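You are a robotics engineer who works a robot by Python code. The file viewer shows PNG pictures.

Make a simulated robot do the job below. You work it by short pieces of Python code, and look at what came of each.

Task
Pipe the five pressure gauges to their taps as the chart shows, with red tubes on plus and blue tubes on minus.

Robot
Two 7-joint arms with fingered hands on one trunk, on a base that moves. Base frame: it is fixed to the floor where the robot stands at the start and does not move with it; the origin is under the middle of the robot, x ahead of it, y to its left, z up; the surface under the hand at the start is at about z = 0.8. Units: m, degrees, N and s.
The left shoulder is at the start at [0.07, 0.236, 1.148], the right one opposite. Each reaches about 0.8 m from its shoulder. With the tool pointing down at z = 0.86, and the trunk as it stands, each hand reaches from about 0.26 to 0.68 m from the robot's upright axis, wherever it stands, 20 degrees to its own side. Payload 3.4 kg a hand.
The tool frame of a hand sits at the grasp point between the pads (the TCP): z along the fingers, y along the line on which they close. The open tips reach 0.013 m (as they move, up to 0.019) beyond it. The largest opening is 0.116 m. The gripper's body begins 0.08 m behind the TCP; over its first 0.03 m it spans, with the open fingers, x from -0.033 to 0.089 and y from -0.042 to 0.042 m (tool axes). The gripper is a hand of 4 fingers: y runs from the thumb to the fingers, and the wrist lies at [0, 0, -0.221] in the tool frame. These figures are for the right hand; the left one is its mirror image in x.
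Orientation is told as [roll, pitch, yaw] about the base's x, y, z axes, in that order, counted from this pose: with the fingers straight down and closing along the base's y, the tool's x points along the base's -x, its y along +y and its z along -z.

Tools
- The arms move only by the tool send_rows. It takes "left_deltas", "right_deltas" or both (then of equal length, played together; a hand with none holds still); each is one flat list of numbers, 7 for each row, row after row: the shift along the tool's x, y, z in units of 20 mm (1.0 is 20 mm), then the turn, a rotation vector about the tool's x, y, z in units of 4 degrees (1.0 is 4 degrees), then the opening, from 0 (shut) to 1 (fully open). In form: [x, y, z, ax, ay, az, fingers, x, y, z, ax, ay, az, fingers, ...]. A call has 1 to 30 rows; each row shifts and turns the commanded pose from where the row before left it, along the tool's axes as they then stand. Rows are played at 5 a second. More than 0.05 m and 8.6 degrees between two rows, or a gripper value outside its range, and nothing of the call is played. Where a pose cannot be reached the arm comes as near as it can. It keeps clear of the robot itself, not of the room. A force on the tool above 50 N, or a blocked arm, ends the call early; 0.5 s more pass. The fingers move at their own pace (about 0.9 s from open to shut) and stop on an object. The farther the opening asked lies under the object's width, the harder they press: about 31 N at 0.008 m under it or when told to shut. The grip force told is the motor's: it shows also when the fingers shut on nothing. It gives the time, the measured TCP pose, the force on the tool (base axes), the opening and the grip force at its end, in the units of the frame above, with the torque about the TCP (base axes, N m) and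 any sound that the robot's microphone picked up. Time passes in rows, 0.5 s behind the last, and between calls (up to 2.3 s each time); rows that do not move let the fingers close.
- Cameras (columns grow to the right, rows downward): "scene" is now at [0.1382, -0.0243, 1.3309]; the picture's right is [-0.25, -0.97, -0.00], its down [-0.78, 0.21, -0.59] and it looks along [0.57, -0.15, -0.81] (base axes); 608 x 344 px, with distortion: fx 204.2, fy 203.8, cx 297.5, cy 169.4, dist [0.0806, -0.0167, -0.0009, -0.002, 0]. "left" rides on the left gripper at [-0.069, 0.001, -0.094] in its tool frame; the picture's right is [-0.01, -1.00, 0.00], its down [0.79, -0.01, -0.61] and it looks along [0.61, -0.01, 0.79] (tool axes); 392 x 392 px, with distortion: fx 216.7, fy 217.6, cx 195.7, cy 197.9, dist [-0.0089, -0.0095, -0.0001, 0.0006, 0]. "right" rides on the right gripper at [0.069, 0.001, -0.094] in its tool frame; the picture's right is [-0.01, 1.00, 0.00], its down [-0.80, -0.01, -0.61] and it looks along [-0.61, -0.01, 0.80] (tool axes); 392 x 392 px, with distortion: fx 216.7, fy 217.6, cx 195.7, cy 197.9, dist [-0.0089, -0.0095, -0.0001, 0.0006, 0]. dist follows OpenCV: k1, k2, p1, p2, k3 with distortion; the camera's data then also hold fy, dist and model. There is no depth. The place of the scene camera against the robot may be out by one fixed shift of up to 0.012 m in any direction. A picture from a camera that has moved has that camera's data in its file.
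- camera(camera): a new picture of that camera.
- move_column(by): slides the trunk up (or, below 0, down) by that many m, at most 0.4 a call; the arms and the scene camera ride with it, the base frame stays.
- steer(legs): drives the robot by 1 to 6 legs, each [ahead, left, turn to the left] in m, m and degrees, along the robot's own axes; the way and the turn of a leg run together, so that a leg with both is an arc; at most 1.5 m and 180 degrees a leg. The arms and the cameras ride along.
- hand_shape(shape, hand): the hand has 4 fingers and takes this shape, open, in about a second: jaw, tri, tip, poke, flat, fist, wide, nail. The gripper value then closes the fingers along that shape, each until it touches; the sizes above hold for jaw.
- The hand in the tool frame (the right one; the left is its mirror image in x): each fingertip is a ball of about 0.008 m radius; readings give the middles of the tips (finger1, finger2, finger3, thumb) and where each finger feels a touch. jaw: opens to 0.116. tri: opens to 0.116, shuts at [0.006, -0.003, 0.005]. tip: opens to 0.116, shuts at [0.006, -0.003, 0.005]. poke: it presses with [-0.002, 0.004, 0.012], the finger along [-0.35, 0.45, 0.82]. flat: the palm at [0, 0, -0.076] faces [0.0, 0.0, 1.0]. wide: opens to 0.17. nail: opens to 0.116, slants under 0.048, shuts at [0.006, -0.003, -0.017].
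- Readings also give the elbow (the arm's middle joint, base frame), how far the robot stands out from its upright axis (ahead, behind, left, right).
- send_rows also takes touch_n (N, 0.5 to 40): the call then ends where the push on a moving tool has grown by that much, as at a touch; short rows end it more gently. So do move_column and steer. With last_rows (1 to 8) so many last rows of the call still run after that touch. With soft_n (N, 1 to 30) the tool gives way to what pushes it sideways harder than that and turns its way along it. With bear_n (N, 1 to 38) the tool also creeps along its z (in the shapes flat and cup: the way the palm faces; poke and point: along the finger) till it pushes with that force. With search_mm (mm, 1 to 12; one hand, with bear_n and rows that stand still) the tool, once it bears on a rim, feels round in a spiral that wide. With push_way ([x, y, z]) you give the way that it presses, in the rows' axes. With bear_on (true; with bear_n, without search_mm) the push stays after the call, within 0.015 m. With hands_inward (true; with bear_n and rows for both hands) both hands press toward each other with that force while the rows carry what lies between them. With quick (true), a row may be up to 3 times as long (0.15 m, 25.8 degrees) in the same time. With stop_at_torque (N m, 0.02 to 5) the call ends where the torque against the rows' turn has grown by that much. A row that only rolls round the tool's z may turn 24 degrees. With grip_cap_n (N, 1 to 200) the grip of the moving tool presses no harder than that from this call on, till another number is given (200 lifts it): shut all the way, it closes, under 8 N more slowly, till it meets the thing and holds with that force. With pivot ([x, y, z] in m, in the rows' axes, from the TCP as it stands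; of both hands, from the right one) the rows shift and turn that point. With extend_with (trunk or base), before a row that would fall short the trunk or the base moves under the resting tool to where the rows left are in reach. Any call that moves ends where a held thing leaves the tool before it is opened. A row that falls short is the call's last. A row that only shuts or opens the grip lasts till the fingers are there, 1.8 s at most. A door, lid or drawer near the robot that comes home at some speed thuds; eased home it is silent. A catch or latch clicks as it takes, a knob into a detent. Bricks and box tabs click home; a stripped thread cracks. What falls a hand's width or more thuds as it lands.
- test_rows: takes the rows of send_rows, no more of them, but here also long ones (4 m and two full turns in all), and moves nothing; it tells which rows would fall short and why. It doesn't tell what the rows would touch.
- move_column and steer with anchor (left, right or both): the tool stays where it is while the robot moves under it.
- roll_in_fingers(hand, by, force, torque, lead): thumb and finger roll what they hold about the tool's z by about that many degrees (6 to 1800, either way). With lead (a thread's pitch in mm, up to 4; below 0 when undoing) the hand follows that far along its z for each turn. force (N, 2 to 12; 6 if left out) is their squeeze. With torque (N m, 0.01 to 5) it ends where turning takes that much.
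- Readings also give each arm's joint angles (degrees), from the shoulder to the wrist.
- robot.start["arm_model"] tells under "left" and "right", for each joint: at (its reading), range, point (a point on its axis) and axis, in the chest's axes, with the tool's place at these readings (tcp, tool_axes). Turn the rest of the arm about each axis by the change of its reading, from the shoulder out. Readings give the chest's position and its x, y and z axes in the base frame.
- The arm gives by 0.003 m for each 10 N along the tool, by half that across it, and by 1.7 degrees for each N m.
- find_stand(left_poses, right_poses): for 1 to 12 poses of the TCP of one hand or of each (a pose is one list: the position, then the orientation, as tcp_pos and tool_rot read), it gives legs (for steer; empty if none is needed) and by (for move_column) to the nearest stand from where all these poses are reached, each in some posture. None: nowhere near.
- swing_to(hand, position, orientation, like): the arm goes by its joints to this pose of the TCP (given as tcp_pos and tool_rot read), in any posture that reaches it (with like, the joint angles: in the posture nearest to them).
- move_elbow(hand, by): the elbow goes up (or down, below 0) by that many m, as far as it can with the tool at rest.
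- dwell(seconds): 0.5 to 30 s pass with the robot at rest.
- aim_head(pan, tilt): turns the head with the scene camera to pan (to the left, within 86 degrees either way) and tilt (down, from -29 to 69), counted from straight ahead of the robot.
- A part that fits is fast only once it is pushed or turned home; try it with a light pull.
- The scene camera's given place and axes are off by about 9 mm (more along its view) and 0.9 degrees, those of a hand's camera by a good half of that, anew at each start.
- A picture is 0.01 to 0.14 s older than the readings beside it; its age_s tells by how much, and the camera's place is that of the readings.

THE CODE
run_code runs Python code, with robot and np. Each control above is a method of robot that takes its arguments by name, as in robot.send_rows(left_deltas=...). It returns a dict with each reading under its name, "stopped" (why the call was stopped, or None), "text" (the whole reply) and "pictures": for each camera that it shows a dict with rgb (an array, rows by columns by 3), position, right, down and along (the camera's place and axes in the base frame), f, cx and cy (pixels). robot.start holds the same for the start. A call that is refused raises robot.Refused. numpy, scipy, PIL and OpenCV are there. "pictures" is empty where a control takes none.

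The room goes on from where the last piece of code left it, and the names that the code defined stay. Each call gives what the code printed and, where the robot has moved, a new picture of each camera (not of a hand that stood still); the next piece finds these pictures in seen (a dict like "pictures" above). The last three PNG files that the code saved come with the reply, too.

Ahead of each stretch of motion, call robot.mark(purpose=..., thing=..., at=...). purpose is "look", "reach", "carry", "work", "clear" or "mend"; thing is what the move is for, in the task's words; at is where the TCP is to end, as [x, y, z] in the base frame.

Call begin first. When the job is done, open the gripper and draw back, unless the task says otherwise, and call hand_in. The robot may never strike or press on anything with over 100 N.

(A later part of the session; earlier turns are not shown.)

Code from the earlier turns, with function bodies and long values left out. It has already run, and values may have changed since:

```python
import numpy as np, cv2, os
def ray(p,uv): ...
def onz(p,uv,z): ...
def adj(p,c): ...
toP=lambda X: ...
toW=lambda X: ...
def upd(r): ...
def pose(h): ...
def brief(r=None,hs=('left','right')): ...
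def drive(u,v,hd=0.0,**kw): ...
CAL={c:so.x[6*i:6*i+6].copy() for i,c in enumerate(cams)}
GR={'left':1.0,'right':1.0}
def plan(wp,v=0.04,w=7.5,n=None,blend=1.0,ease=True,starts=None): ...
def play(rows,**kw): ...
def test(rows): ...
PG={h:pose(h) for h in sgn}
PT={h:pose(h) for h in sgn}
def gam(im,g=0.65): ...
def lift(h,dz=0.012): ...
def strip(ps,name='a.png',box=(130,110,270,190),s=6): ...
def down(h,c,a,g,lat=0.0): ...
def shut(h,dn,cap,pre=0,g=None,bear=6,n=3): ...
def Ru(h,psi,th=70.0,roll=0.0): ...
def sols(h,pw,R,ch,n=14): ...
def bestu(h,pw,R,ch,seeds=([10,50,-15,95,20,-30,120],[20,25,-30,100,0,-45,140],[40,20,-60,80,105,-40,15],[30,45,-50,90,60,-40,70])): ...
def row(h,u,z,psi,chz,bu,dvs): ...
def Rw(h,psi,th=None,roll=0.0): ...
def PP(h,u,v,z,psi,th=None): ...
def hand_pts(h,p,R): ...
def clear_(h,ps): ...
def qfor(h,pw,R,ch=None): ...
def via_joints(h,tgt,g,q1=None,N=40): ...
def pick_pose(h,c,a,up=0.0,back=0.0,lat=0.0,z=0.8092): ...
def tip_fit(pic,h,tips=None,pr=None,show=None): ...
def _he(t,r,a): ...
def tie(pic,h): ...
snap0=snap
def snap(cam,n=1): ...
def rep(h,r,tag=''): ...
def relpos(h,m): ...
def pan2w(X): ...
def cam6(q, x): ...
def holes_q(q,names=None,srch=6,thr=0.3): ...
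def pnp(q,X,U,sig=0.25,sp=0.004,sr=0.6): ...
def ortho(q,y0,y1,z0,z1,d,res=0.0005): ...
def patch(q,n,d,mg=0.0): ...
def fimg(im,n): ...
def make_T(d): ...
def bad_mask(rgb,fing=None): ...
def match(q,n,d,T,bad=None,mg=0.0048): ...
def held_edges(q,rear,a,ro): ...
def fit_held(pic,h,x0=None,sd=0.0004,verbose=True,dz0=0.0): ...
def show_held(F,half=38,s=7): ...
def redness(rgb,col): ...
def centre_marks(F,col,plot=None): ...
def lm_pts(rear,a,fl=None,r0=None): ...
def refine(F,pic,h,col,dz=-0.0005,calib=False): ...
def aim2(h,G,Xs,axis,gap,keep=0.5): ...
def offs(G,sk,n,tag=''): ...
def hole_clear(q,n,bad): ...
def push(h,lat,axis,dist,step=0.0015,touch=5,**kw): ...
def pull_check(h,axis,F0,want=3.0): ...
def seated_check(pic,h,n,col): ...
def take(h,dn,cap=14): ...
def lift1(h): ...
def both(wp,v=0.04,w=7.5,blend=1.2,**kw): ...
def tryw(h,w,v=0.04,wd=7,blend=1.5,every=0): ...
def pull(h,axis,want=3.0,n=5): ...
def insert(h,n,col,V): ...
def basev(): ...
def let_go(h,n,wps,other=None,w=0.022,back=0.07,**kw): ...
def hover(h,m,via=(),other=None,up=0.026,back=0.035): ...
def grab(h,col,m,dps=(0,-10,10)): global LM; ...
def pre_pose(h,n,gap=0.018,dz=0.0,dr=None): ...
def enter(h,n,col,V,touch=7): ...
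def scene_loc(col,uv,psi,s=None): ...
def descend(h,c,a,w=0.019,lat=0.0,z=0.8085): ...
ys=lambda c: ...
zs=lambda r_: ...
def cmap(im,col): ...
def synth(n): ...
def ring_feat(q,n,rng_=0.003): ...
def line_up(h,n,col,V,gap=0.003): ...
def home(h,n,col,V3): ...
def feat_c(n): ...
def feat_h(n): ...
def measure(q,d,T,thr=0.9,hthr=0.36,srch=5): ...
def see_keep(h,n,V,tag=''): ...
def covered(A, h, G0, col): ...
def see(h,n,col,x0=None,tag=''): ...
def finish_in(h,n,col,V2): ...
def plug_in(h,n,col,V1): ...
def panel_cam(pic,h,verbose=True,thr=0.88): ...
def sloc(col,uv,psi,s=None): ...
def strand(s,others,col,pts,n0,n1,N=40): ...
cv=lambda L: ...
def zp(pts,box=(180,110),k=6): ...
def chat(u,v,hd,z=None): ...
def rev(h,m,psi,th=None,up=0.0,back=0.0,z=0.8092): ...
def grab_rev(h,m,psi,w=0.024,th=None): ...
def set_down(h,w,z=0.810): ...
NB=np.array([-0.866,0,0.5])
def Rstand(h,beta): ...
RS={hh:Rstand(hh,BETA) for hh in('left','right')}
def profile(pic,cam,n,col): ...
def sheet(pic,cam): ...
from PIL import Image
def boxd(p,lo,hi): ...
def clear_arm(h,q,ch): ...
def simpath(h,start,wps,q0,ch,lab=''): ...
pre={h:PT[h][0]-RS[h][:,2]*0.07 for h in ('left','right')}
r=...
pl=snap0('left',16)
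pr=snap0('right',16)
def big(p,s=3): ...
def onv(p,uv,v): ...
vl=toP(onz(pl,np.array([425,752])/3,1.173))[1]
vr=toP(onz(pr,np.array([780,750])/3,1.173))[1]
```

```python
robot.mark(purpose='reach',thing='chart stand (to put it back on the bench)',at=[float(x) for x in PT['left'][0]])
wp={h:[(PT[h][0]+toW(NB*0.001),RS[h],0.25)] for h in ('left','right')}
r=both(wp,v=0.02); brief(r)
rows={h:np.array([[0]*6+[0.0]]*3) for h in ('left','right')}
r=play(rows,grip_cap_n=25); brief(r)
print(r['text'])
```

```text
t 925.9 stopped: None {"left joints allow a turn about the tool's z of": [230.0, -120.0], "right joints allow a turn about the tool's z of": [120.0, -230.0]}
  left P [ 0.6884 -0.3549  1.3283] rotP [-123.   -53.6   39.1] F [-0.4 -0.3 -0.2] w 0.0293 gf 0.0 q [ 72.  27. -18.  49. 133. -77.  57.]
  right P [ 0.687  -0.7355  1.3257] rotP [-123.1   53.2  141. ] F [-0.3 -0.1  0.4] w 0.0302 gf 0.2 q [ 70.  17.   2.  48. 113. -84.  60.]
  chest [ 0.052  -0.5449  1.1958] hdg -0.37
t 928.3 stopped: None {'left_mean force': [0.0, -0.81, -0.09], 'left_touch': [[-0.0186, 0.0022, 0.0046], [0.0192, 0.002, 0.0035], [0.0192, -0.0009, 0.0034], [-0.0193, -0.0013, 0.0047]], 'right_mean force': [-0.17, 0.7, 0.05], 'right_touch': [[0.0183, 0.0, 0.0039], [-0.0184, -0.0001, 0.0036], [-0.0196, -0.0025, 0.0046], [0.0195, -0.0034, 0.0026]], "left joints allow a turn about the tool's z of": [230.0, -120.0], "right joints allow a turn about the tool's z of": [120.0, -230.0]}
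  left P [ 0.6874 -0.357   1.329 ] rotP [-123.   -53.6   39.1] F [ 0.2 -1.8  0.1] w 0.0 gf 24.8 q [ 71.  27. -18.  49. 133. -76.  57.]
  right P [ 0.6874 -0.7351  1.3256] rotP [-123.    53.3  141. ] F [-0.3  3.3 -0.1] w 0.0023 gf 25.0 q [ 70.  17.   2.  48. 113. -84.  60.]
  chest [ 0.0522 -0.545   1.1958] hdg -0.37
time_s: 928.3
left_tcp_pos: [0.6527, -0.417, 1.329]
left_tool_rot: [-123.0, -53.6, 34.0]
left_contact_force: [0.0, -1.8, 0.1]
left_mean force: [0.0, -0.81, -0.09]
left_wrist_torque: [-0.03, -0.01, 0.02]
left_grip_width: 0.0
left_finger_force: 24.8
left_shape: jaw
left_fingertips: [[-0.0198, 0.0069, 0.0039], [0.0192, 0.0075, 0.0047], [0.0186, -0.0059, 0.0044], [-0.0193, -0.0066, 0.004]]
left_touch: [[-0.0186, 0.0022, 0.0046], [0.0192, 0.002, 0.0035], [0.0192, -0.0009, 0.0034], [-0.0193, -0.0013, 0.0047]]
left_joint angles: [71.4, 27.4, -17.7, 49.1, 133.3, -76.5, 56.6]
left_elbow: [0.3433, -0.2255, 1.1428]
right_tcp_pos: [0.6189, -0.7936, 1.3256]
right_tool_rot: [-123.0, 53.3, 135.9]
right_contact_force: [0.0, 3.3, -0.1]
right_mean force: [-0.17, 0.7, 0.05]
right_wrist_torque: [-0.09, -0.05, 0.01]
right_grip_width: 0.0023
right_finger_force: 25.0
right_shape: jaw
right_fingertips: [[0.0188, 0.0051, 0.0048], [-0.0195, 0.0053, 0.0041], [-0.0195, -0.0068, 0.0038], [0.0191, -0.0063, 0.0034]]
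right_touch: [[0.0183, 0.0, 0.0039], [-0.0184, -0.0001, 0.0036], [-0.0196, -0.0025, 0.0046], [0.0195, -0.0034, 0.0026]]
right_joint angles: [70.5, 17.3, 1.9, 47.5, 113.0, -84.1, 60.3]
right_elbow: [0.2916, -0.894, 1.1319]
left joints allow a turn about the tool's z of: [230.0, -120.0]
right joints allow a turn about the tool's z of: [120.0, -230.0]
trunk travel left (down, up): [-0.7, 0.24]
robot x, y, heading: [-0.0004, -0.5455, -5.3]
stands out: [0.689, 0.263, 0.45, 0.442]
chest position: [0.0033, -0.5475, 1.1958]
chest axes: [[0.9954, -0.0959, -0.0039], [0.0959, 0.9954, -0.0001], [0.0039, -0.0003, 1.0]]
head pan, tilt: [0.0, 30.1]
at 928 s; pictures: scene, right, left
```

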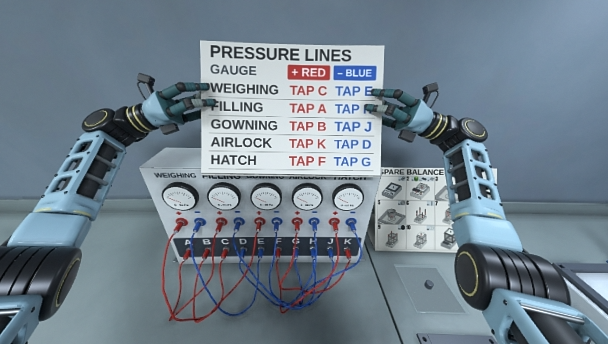

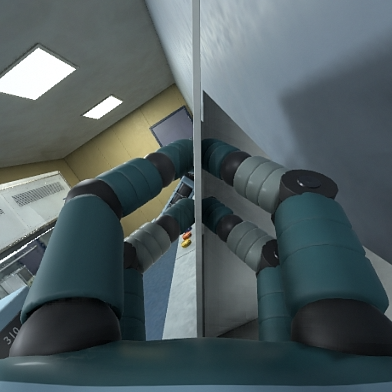

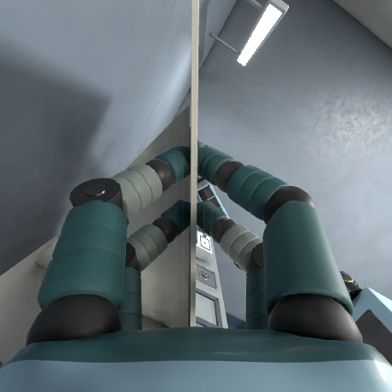

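```python
HH=('left','right')
TOP={h:pose(h) for h in HH}
dPG=np.mean([toP(PG[h][0])-toP(PT[h][0]) for h in HH],0); print(dPG)
def carry(ds,v=0.03,blend=1.2,**kw):
    st={h:pose(h) for h in HH}
    wp={h:[(st[h][0]+toW(d),st[h][1],0.0) for d in ds] for h in HH}
    return both(wp,v=v,blend=blend,**kw)
robot.mark(purpose='carry',thing='chart stand (back to its place on the bench)',at=[float(x) for x in PG['left'][0]+toW([-0.03,0,0])])
du=dPG[0]-0.103; dz=dPG[2]
ds=[[-0.004,0,0.02],[-0.03,0,0.025],[-0.23,0,0.02],[du,0,-0.12],[du,0,dz+0.015]]
# preview clearance of the foot's back edge
st={h:pose(h) for h in HH}
rows,ps=plan({h:[(st[h][0]+toW(d),st[h][1],0.0) for d in ds] for h in HH},v=0.03,blend=1.0)
for p_,R_,g_ in ps['left']: 
    d=toP(p_)-toP(st['left'][0]); print('  back edge u %.3f z %.3f'%(0.792+d[0],1.170+d[2]))
print(test(rows)['text'][:300])
```

```text
[-0.2577 -0.0002 -0.3693]
  back edge u 0.788 z 1.178
  back edge u 0.775 z 1.190
  back edge u 0.748 z 1.194
  back edge u 0.719 z 1.194
  back edge u 0.690 z 1.193
  back edge u 0.661 z 1.192
  back edge u 0.632 z 1.192
  back edge u 0.603 z 1.191
  back edge u 0.575 z 1.189
  back edge u 0.551 z 1.177
  back edge u 0.531 z 1.156
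  back edge u 0.511 z 1.135
  back edge u 0.491 z 1.114
  back edge u 0.471 z 1.093
  back edge u 0.452 z 1.072
  back edge u 0.436 z 1.049
  back edge u 0.431 z 1.022
  back edge u 0.431 z 0.993
  back edge u 0.431 z 0.964
  back edge u 0.431 z 0.935
  back edge u 0.431 z 0.906
  back edge u 0.431 z 0.877
  back edge u 0.431 z 0.848
  back edge u 0.431 z 0.826
  back edge u 0.431 z 0.816
every row is in reach
left fingertips at the last pose, as now bent (base frame): [[0.307, -0.381, 0.99], [0.288, -0.394, 0.96], [0.277, -0.393, 0.967], [0.296, -0.38, 0.997]]
right fingertips at the last pose, as now bent (base frame): [[0.274, -0.766, 0.985], [0.258, -0.75, 0.955], [0.247, -0.749,
at 928 s; pictures: scene
```

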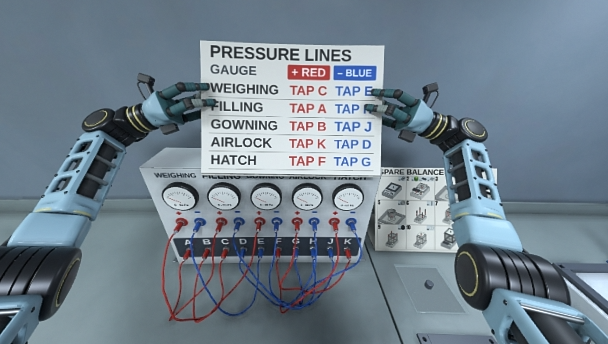

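```python
robot.mark(purpose='carry',thing='chart stand (back to its place on the bench)',at=[float(x) for x in PG['left'][0]+toW([-0.03,0,0])])
r=play(rows); brief(r)
r=upd(robot.aim_head(pan=0,tilt=55))
r=upd(robot.dwell(seconds=0.5)); brief(r)
```

```text
t 933.9 stopped: None {'left_touch': [[-0.0193, 0.0026, 0.0045], [0.0189, 0.0019, 0.0044], [0.0184, -0.0015, 0.0034], [-0.0193, -0.0008, 0.0039]], 'right_touch': [[0.0195, 0.0005, 0.0044], [-0.0191, -0.0001, 0.0039], [-0.0197, -0.0031, 0.0039], [0.0188, -0.0019, 0.0037]], "left joints allow a turn about the tool's z of": [210.0, -170.0], "right joints allow a turn about the tool's z of": [170.0, -210.0]}
  left P [ 0.3229 -0.3563  0.9774] rotP [-123.2  -53.    39.4] F [ 1.   1.2 -1. ] w 0.0 gf 24.9 q [-32.   7.  26. 113. 128. -99.  32.]
  right P [ 0.326  -0.7361  0.972 ] rotP [-123.2   53.1  140.8] F [ 0.3 -2.2 -2.3] w 0.0019 gf 25.0 q [-30.   7.  24. 111. 127. -99.  31.]
  chest [ 0.0477 -0.5451  1.1941] hdg -0.37
t 935.7 stopped: None {'left_mean force': [0.09, 1.79, -1.49], 'left_touch': [[-0.0184, 0.0017, 0.0035], [0.0193, 0.0022, 0.0037], [0.0193, -0.0012, 0.0033], [-0.0196, -0.0008, 0.0043]], 'right_mean force': [-0.66, -1.67, -1.19], 'right_touch': [[0.0184, 0.0016, 0.0039], [-0.0192, 0.0006, 0.0036], [-0.0186, -0.0031, 0.004], [0.0192, -0.0019, 0.0028]]}
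  left P [ 0.323  -0.3561  0.9773] rotP [-123.   -53.2   39.3] F [-0.1  1.1 -2.1] w 0.0 gf 24.9 q [-32.   7.  26. 113. 128. -99.  32.]
  right P [ 0.3261 -0.736   0.972 ] rotP [-123.1   53.1  140.9] F [ 0.8 -1.5 -2.2] w 0.0019 gf 25.1 q [-30.   8.  24. 111. 127. -99.  31.]
  chest [ 0.0477 -0.545   1.1941] hdg -0.37
at 936 s; pictures: scene, right, left
```

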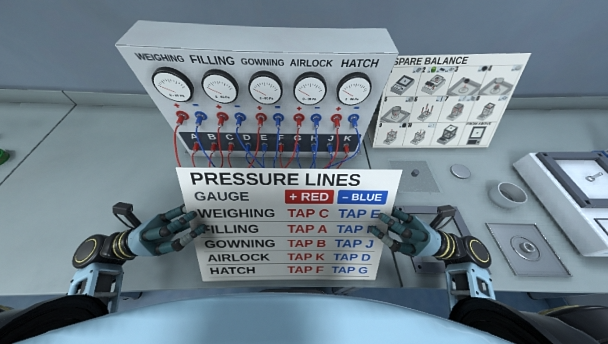

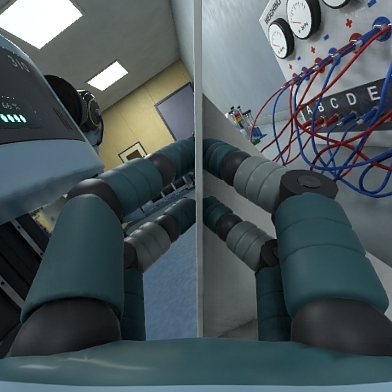

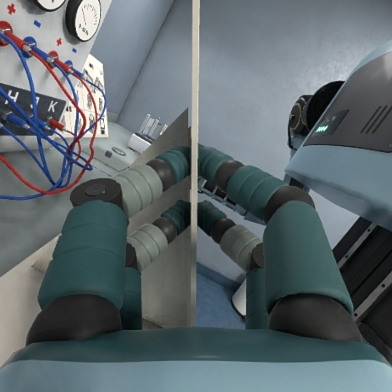

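```python
GOAL={h:TOP[h][0]+toW(dPG+np.array([-0.028,0,0])) for h in HH}
robot.mark(purpose='carry',thing='chart stand (back to its place on the bench)',at=[float(x) for x in GOAL['left']])
st={h:pose(h) for h in HH}
rows={}
for h in HH:
    d=toP(GOAL[h])-toP(st[h][0]); d1=np.array([0.012,0,d[2]-0.003]); print(h,d.round(4))
    rows[h]=np.array([list(st[h][1].T@toW(d1)/0.02/5)+[0,0,0,0]]*5)
r=play(rows,touch_n=2.0); brief(r)
for h in HH: print(h,(toP(GOAL[h])-toP(pose(h)[0])).round(4))
```

```text
left [ 0.0787 -0.0011 -0.0176]
right [ 0.0756  0.0007 -0.0158]
t 937.4 stopped: stopped in row 5 (left hand): the force on the tool changed by as much as was asked; the commanded pose now lies on the row's line, as far along as the tool got {'left_touch': [[-0.0194, 0.0024, 0.0037], [0.0195, 0.0017, 0.0039], [0.0191, -0.0017, 0.0038], [-0.0192, -0.0011, 0.0043]], 'right_touch': [[0.0189, -0.0003, 0.0034], [-0.0197, 0.0007, 0.0036], [-0.0193, -0.0031, 0.0039], [0.0193, -0.0032, 0.0032]], "left joints allow a turn about the tool's z of": [210.0, -170.0], "right joints allow a turn about the tool's z of": [170.0, -210.0], 'stopped in row 5 (left hand)': "the force on the tool changed by as much as was asked; the commanded pose now lies on the row's line, as far along as the tool got"}
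  left P [ 0.3325 -0.3552  0.9609] rotP [-123.2  -53.    39.3] F [-0.1  1.5 -1.4] w 0.0 gf 24.8 q [ -29.    8.   24.  109.  126. -100.   29.]
  right P [ 0.3348 -0.7346  0.9578] rotP [-122.9   53.2  141.1] F [ 0.  -0.2 -1.1] w 0.002 gf 25.3 q [ -28.    8.   23.  107.  126. -100.   29.]
  chest [ 0.0479 -0.545   1.1939] hdg -0.37
left [ 0.0692 -0.002  -0.0012]
right [ 0.0669 -0.0007 -0.0016]
at 937 s; pictures: scene, right, left
```

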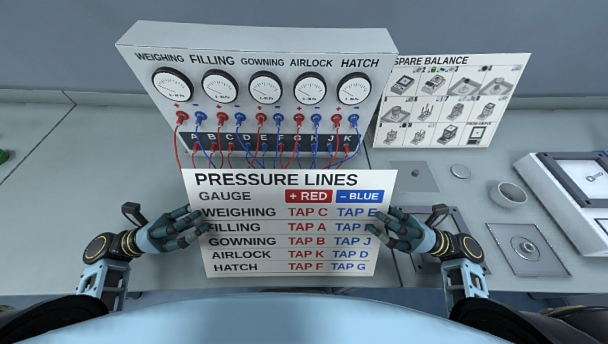

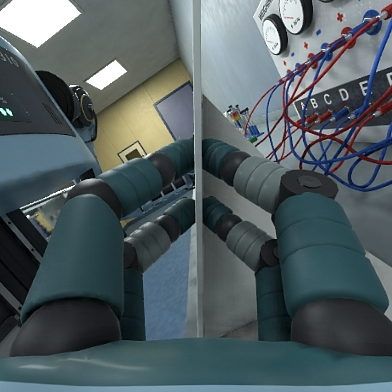

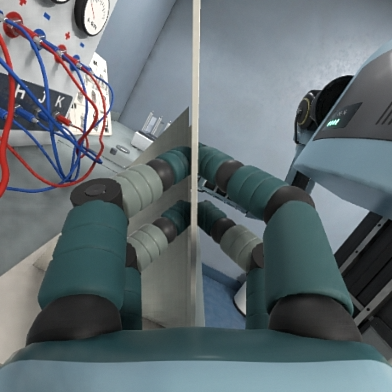

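```python
st={h:pose(h) for h in HH}
rows={}
for h in HH:
    d=toP(GOAL[h])-toP(st[h][0]); d1=np.array([d[0],-0.001,-0.0005])
    rows[h]=np.array([list(st[h][1].T@toW(d1)/0.02/8)+[0,0,0,0]]*8)
r=play(rows,touch_n=5.0); brief(r)
for h in HH: print(h,(toP(GOAL[h])-toP(pose(h)[0])).round(4))
pl=snap0('left',12); pr=snap0('right',12)
Image.fromarray(gam(big(pl))).save('l.png'); Image.fromarray(gam(big(pr))).save('r.png')
```

```text
t 940.1 stopped: stopped in row 6 (right hand): the force on the tool changed by as much as was asked; the commanded pose now lies on the row's line, as far along as the tool got {'left_touch': [[-0.0186, 0.002, 0.0041], [0.0185, 0.0016, 0.0036], [0.0191, -0.0007, 0.0043], [-0.0196, -0.001, 0.0038]], 'right_touch': [[0.0193, 0.0002, 0.004], [-0.0188, 0.0001, 0.0035], [-0.0198, -0.0037, 0.0033], [0.019, -0.0035, 0.0027]], "left joints allow a turn about the tool's z of": [210.0, -170.0], "right joints allow a turn about the tool's z of": [170.0, -210.0], 'stopped in row 6 (right hand)': "the force on the tool changed by as much as was asked; the commanded pose now lies on the row's line, as far along as the tool got"}
  left P [ 0.3743 -0.3572  0.9616] rotP [-123.2  -53.2   39.3] F [1.1 1.  2.4] w 0.0 gf 25.0 q [-21.  10.  22. 103. 125. -97.  31.]
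  right P [ 0.3758 -0.7362  0.9583] rotP [-123.    53.3  140.8] F [ 0.7 -0.3  2.6] w 0.002 gf 25.3 q [-20.  10.  21. 102. 125. -98.  31.]
  chest [ 0.0482 -0.545   1.1941] hdg -0.37
left [ 0.0274 -0.     -0.002 ]
right [ 0.0259  0.0009 -0.0021]
at 940 s; pictures: scene, right, left, l.png, r.png
```

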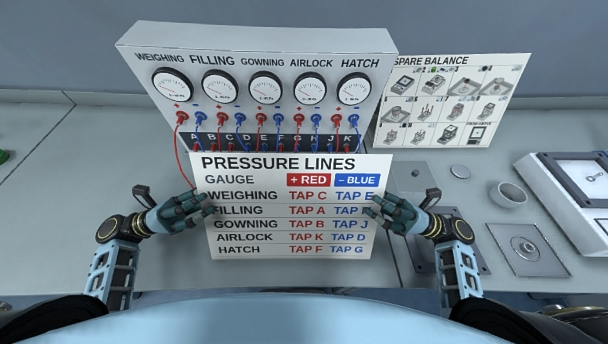

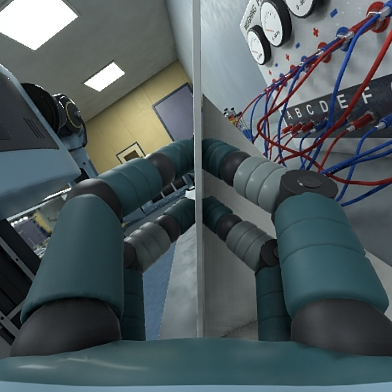

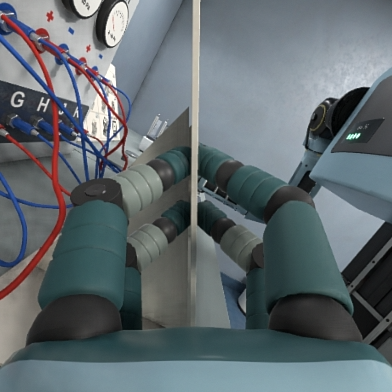

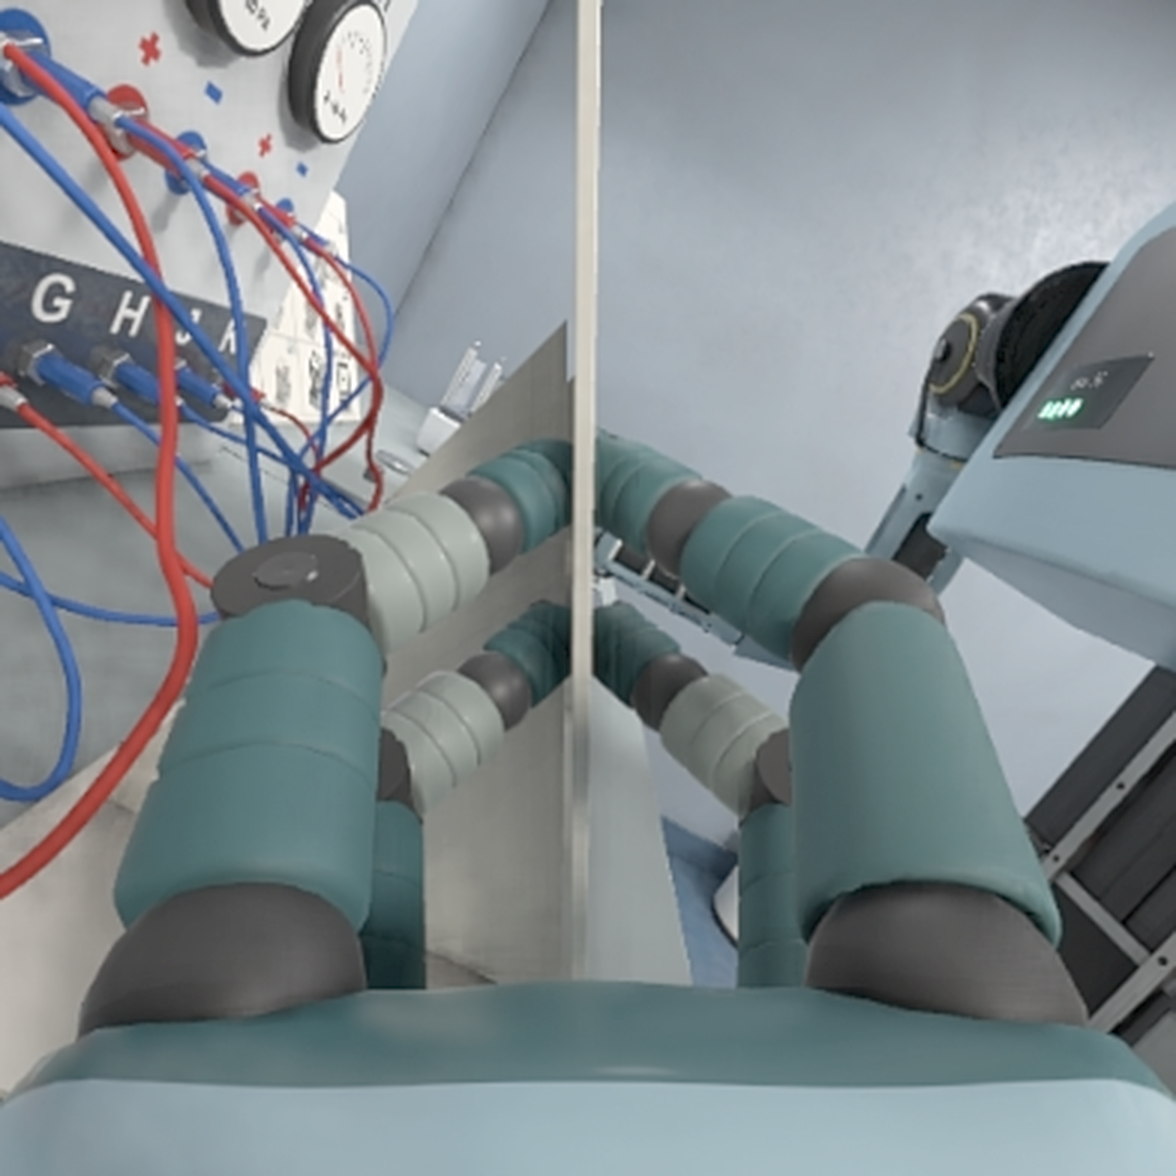

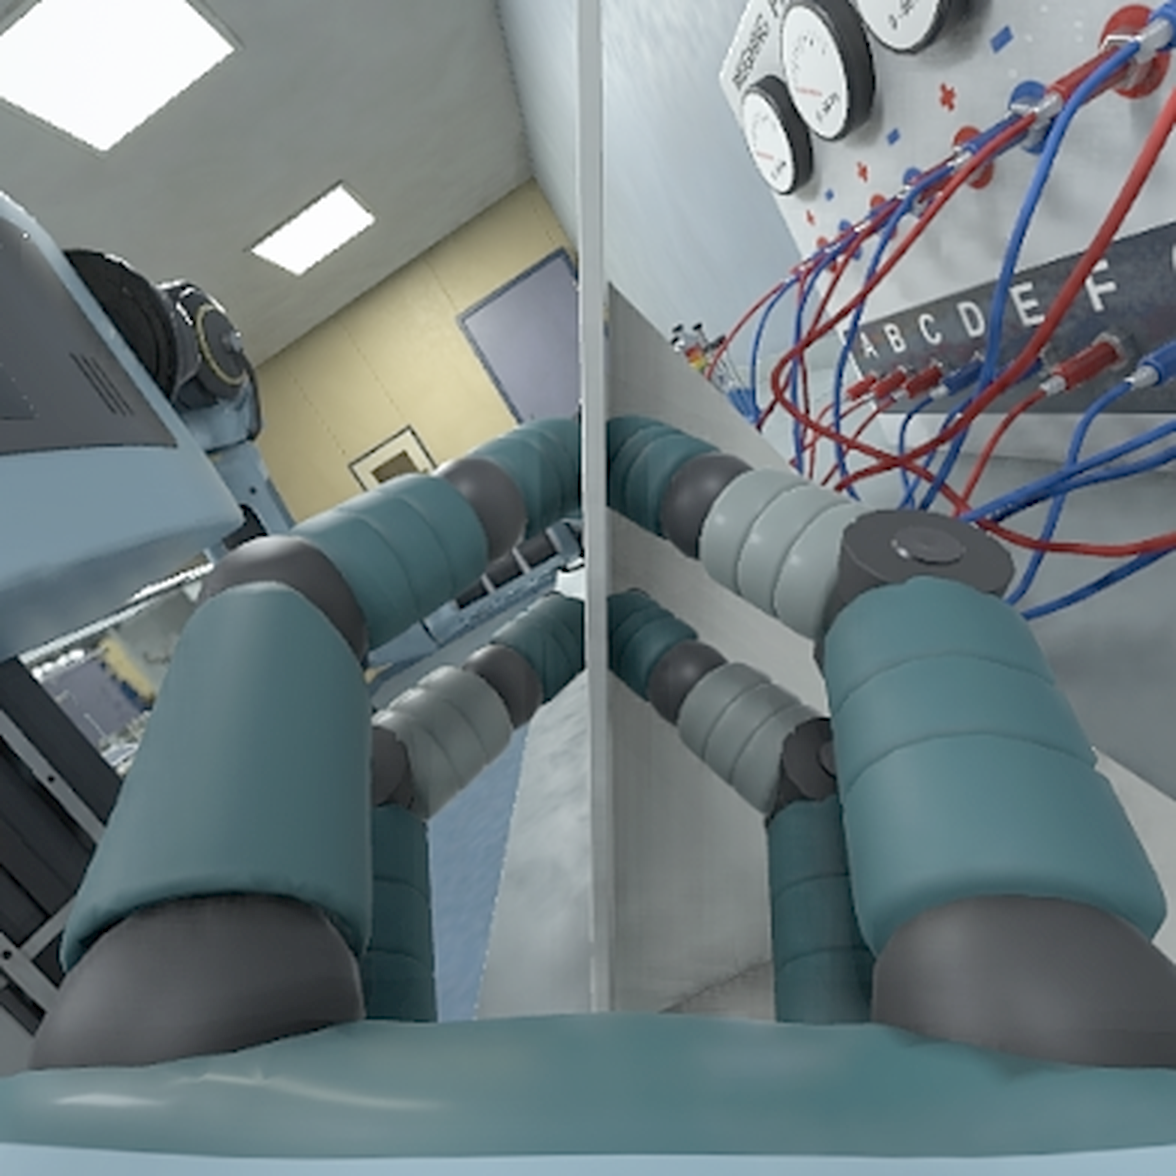

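```python
st={h:pose(h) for h in HH}
rows={}
for h in HH:
    d=toP(GOAL[h])-toP(st[h][0]); du=d[0]+0.003
    steps=[[0.002,0,0.0015]]+[[(du-0.002)/4,0,0]]*4
    rows[h]=np.array([list(st[h][1].T@toW(s)/0.02)+[0,0,0,0] for s in steps])
r=play(rows,touch_n=8.0); brief(r)
for h in HH: print(h,(toP(GOAL[h])-toP(pose(h)[0])).round(4))
pl=snap0('left',12); pr=snap0('right',12)
Image.fromarray(gam(big(pl))).save('l.png'); Image.fromarray(gam(big(pr))).save('r.png')
```

```text
t 942.1 stopped: None {'left_touch': [[-0.0186, 0.0023, 0.0039], [0.0188, 0.0021, 0.0034], [0.0198, -0.0002, 0.0045], [-0.0188, -0.0013, 0.0042]], 'right_touch': [[0.0195, 0.0003, 0.0039], [-0.0193, -0.0003, 0.0042], [-0.0187, -0.0029, 0.0028], [0.019, -0.0025, 0.003]], "left joints allow a turn about the tool's z of": [210.0, -170.0], "right joints allow a turn about the tool's z of": [170.0, -210.0]}
  left P [ 0.4033 -0.3571  0.9607] rotP [-123.   -53.2   39.1] F [ 0.4  2.9 -0.9] w 0.0 gf 25.7 q [-16.  11.  20.  99. 124. -96.  32.]
  right P [ 0.4043 -0.7362  0.9581] rotP [-123.    53.1  140.9] F [ 0.1 -2.4 -0.1] w 0.002 gf 24.7 q [-14.  11.  19.  97. 124. -97.  31.]
  chest [ 0.0496 -0.5458  1.1938] hdg -0.37
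left [-0.0016 -0.0001 -0.001 ]
right [-0.0026  0.0009 -0.0019]
at 942 s; pictures: scene, right, left, l.png, r.png
```

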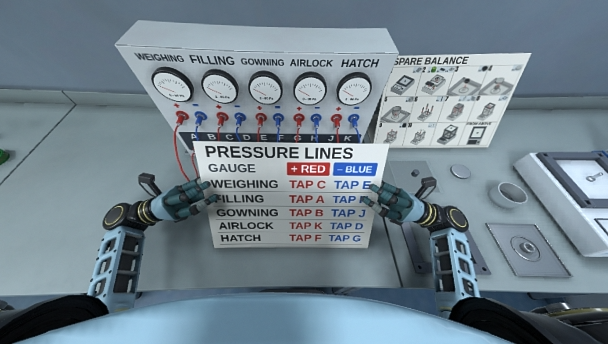

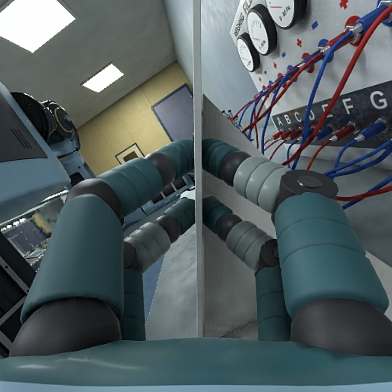

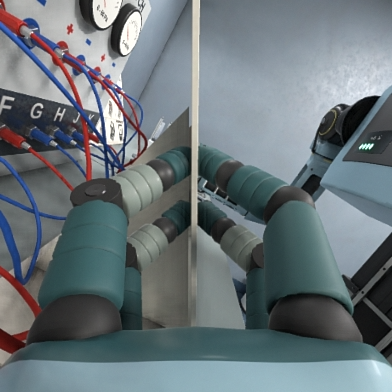

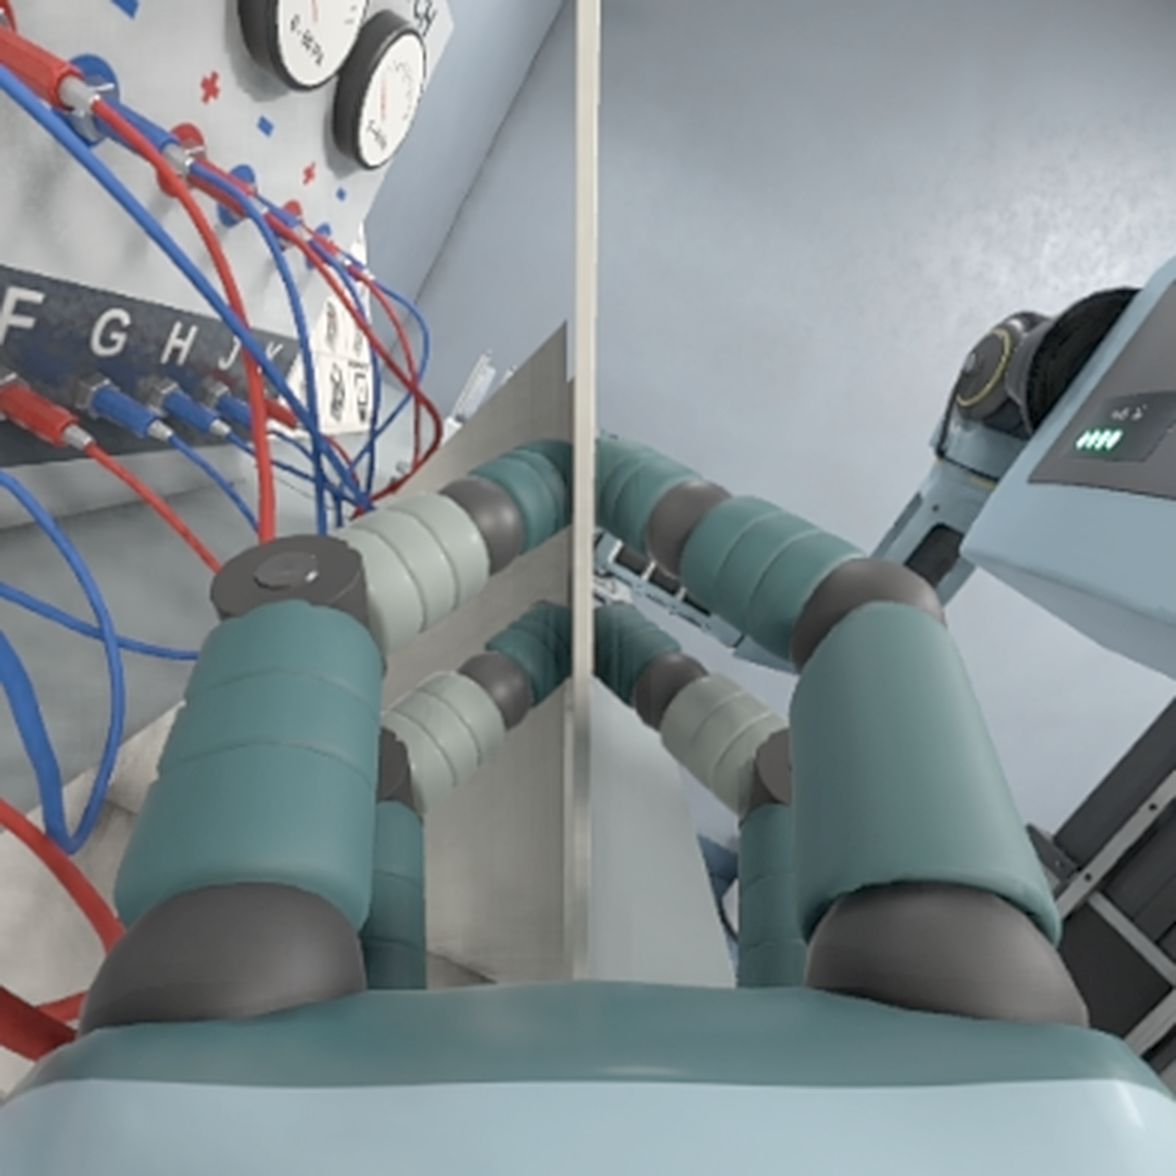

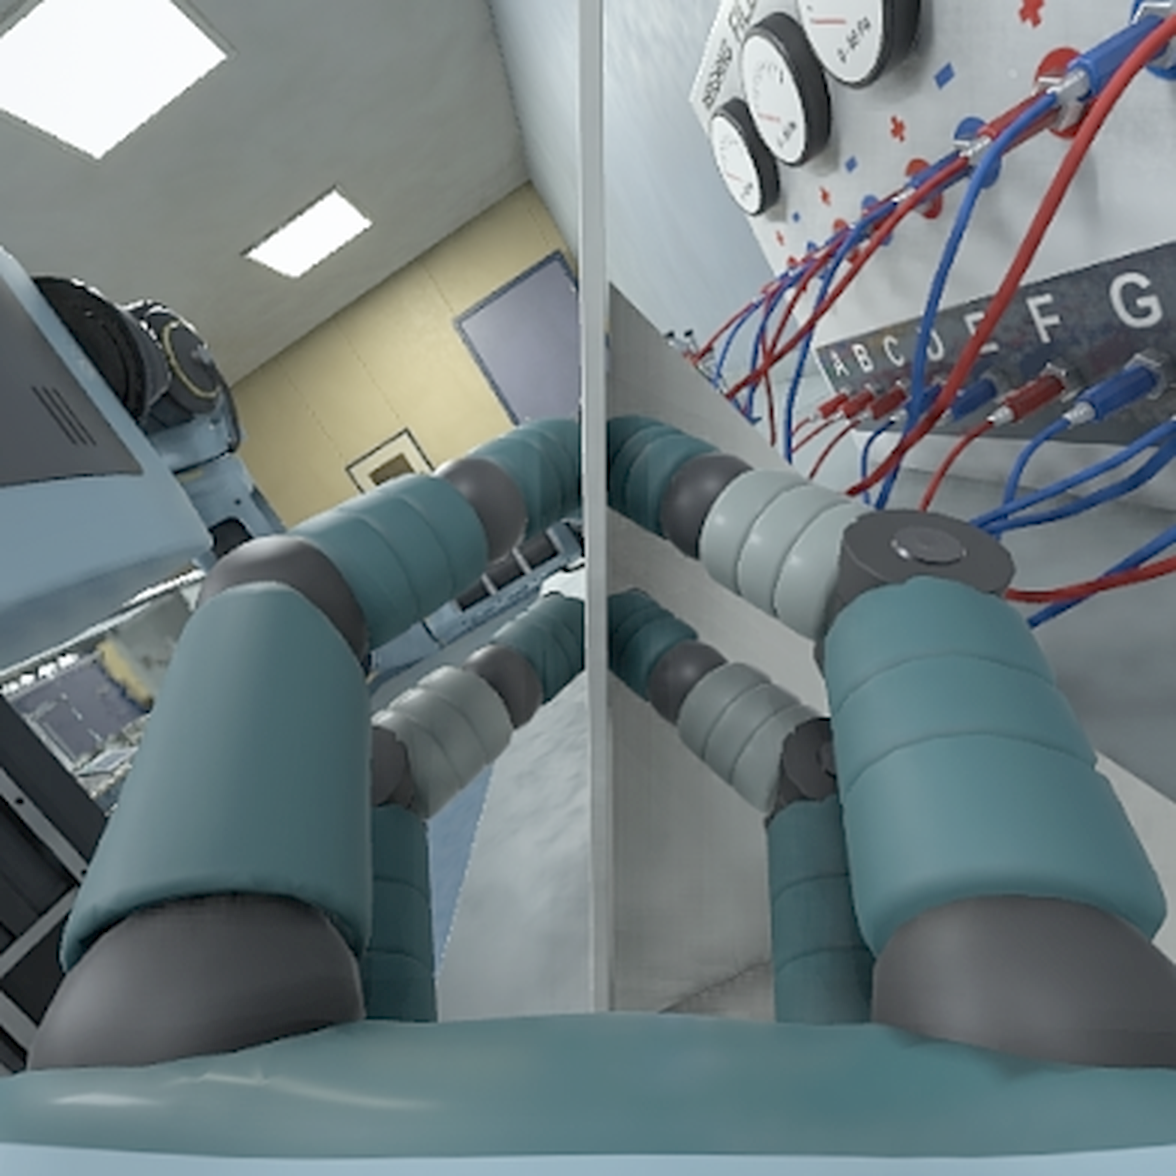

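```python
ps=snap('scene',16)
print({k:np.round(v,4) for k,v in CAL.items()} if isinstance(CAL,dict) else CAL)
def crop(p,box,s=6):
    x0,y0,x1,y1=box; return np.array(Image.fromarray(np.clip(p['rgb'],0,255).astype(np.uint8)).crop(box).resize(((x1-x0)*s,(y1-y0)*s),Image.LANCZOS))
Image.fromarray(crop(ps,(180,130,400,260),5)).save('a.png')
Image.fromarray(crop(robot.start['pictures']['scene'],(360,70,590,215),5)).save('b.png')
```

```text
{'scene': array([ 0.0072,  0.0061, -0.0261, -0.0021,  0.0095, -0.0141]), 'right': array([-0.0027,  0.003 , -0.0024, -0.0029, -0.0018,  0.0039]), 'left': array([ 0.0006, -0.0002, -0.0072, -0.0053,  0.0035, -0.0014])}
at 942 s; pictures: a.png, b.png
```

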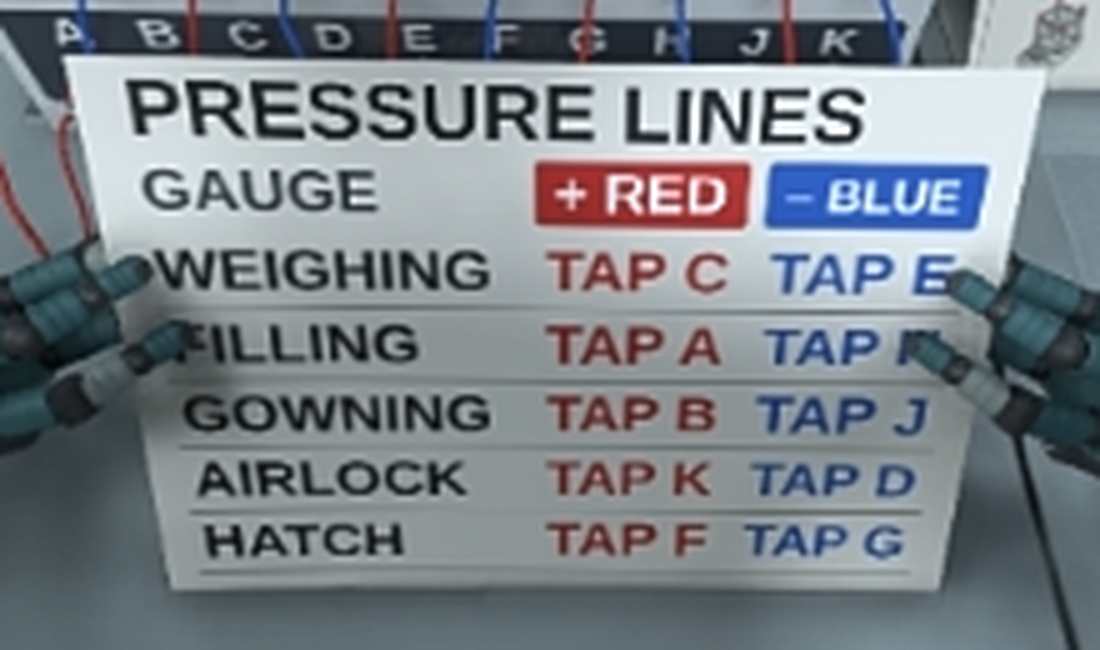

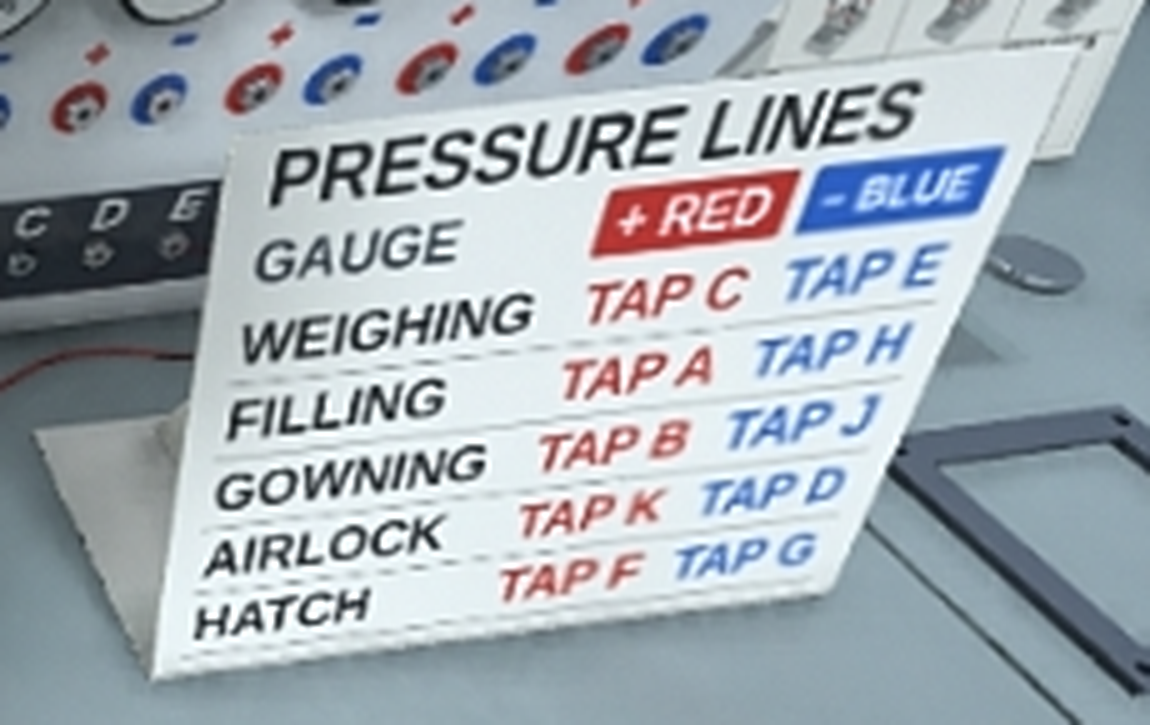

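```python
p0=dict(robot.start['pictures']['scene'])
for k in ('position','right','down','along'): p0[k]=np.array(p0[k],float)
if 'dist' not in p0: p0['dist']=ps['dist']
def corners(p,box,pts,s=5):
    return np.array([toP(onz(adj(p,CAL['scene']),(np.array(q)+0.5)/s-0.5+np.array(box[:2]),0.801)) for q in pts])
c0=corners(p0,(360,70),[(153,680),(827,596)]); c1=corners(ps,(180,130),[(171,590),(940,592)])
print(c0.round(4)); print(c1.round(4)); print((c1-c0).round(4))
```

```text
[[ 0.3411 -0.3349  0.801 ]
 [ 0.3376 -0.7482  0.801 ]]
[[ 0.3147 -0.3355  0.801 ]
 [ 0.3144 -0.7563  0.801 ]]
[[-0.0264 -0.0006  0.    ]
 [-0.0233 -0.0081  0.    ]]
at 942 s; pictures: none, as the robot has not moved
```

```python
st={h:pose(h) for h in HH}; sg={'left':1,'right':-1}
wp={h:[(st[h][0]+toW([0,sg[h]*0.07,0.0]),st[h][1],0.22),(st[h][0]+toW([-0.05,sg[h]*0.10,0.04]),st[h][1],0.4),(st[h][0]+toW([-0.09,sg[h]*0.13,0.14]),st[h][1],1.0)] for h in HH}
robot.mark(purpose='clear',thing='chart stand',at=[float(x) for x in wp['left'][-1][0]])
rows,pp=plan(wp,v=0.028,blend=1.0,starts={h:(*st[h],0.22) for h in HH})
rows={h:np.r_[[[0]*6+[0.22]]*2,rows[h]] for h in HH}
for p_,R_,g_ in pp['left']: print((toP(p_)-toP(st['left'][0])).round(3),round(g_,2))
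t=test(rows); print(t['text'][:100])
if 'every row' in t['text']:
    r=play(rows); brief(r)
```

```text
[-0.    0.01 -0.  ] 0.22
[-0.    0.03  0.  ] 0.22
[-0.001  0.057  0.001] 0.22
[-0.011  0.076  0.009] 0.26
[-0.03   0.088  0.024] 0.33
[-0.048  0.099  0.041] 0.4
[-0.06   0.107  0.064] 0.54
[-0.069  0.115  0.088] 0.69
[-0.079  0.122  0.113] 0.84
[-0.087  0.127  0.131] 0.95
[-0.09  0.13  0.14] 1.0
every row is in reach
left fingertips at the last pose, as now bent (base frame): [[0.309, -0.252, 1
t 947.1 stopped: None {"left joints allow a turn about the tool's z of": [240.0, -130.0], "right joints allow a turn about the tool's z of": [140.0, -240.0]}
  left P [ 0.3166 -0.2264  1.1028] rotP [-123.  -53.   39.] F [-0.3 -0.2 -0.2] w 0.1147 gf 0.1 q [ -28.   22.   49.  114.  150. -101.   54.]
  right P [ 0.3164 -0.866   1.0976] rotP [-123.1   53.2  140.9] F [0.1 0.1 0.2] w 0.1153 gf 0.1 q [ -27.   23.   47.  112.  150. -102.   53.]
  chest [ 0.0484 -0.5444  1.1936] hdg -0.37
at 947 s; pictures: scene, right, left
```

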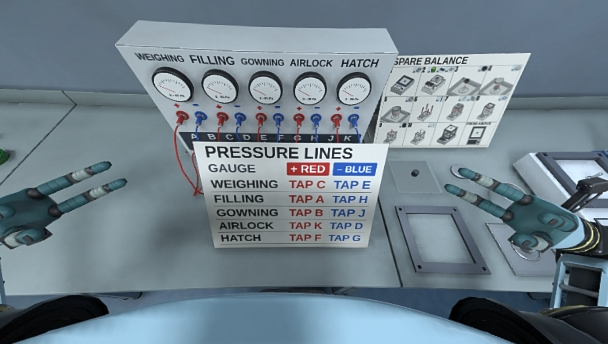

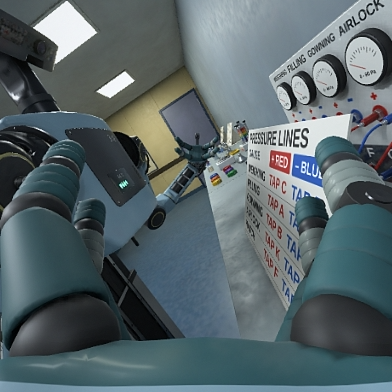

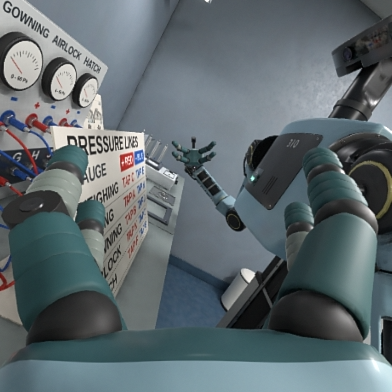

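```python
ps2=snap('scene',24)
Image.fromarray(crop(ps2,(150,60,400,260),5)).save('a.png')
Image.fromarray(gam(np.hstack([crop(pl,(0,0,170,200),4),crop(pr,(222,0,392,200),4)]))).save('b.png')
pl2=snap0('left',16); pr2=snap0('right',16)
Image.fromarray(gam(np.hstack([crop(pl2,(0,60,150,300),4),crop(pr2,(242,20,392,260),4)]))).save('c.png')
print(np.abs(ps2['rgb'][140:250,225:360].astype(float)-ps['rgb'][140:250,225:360]).mean())
```

```text
9.437845117845118
at 947 s; pictures: a.png, b.png, c.png
```

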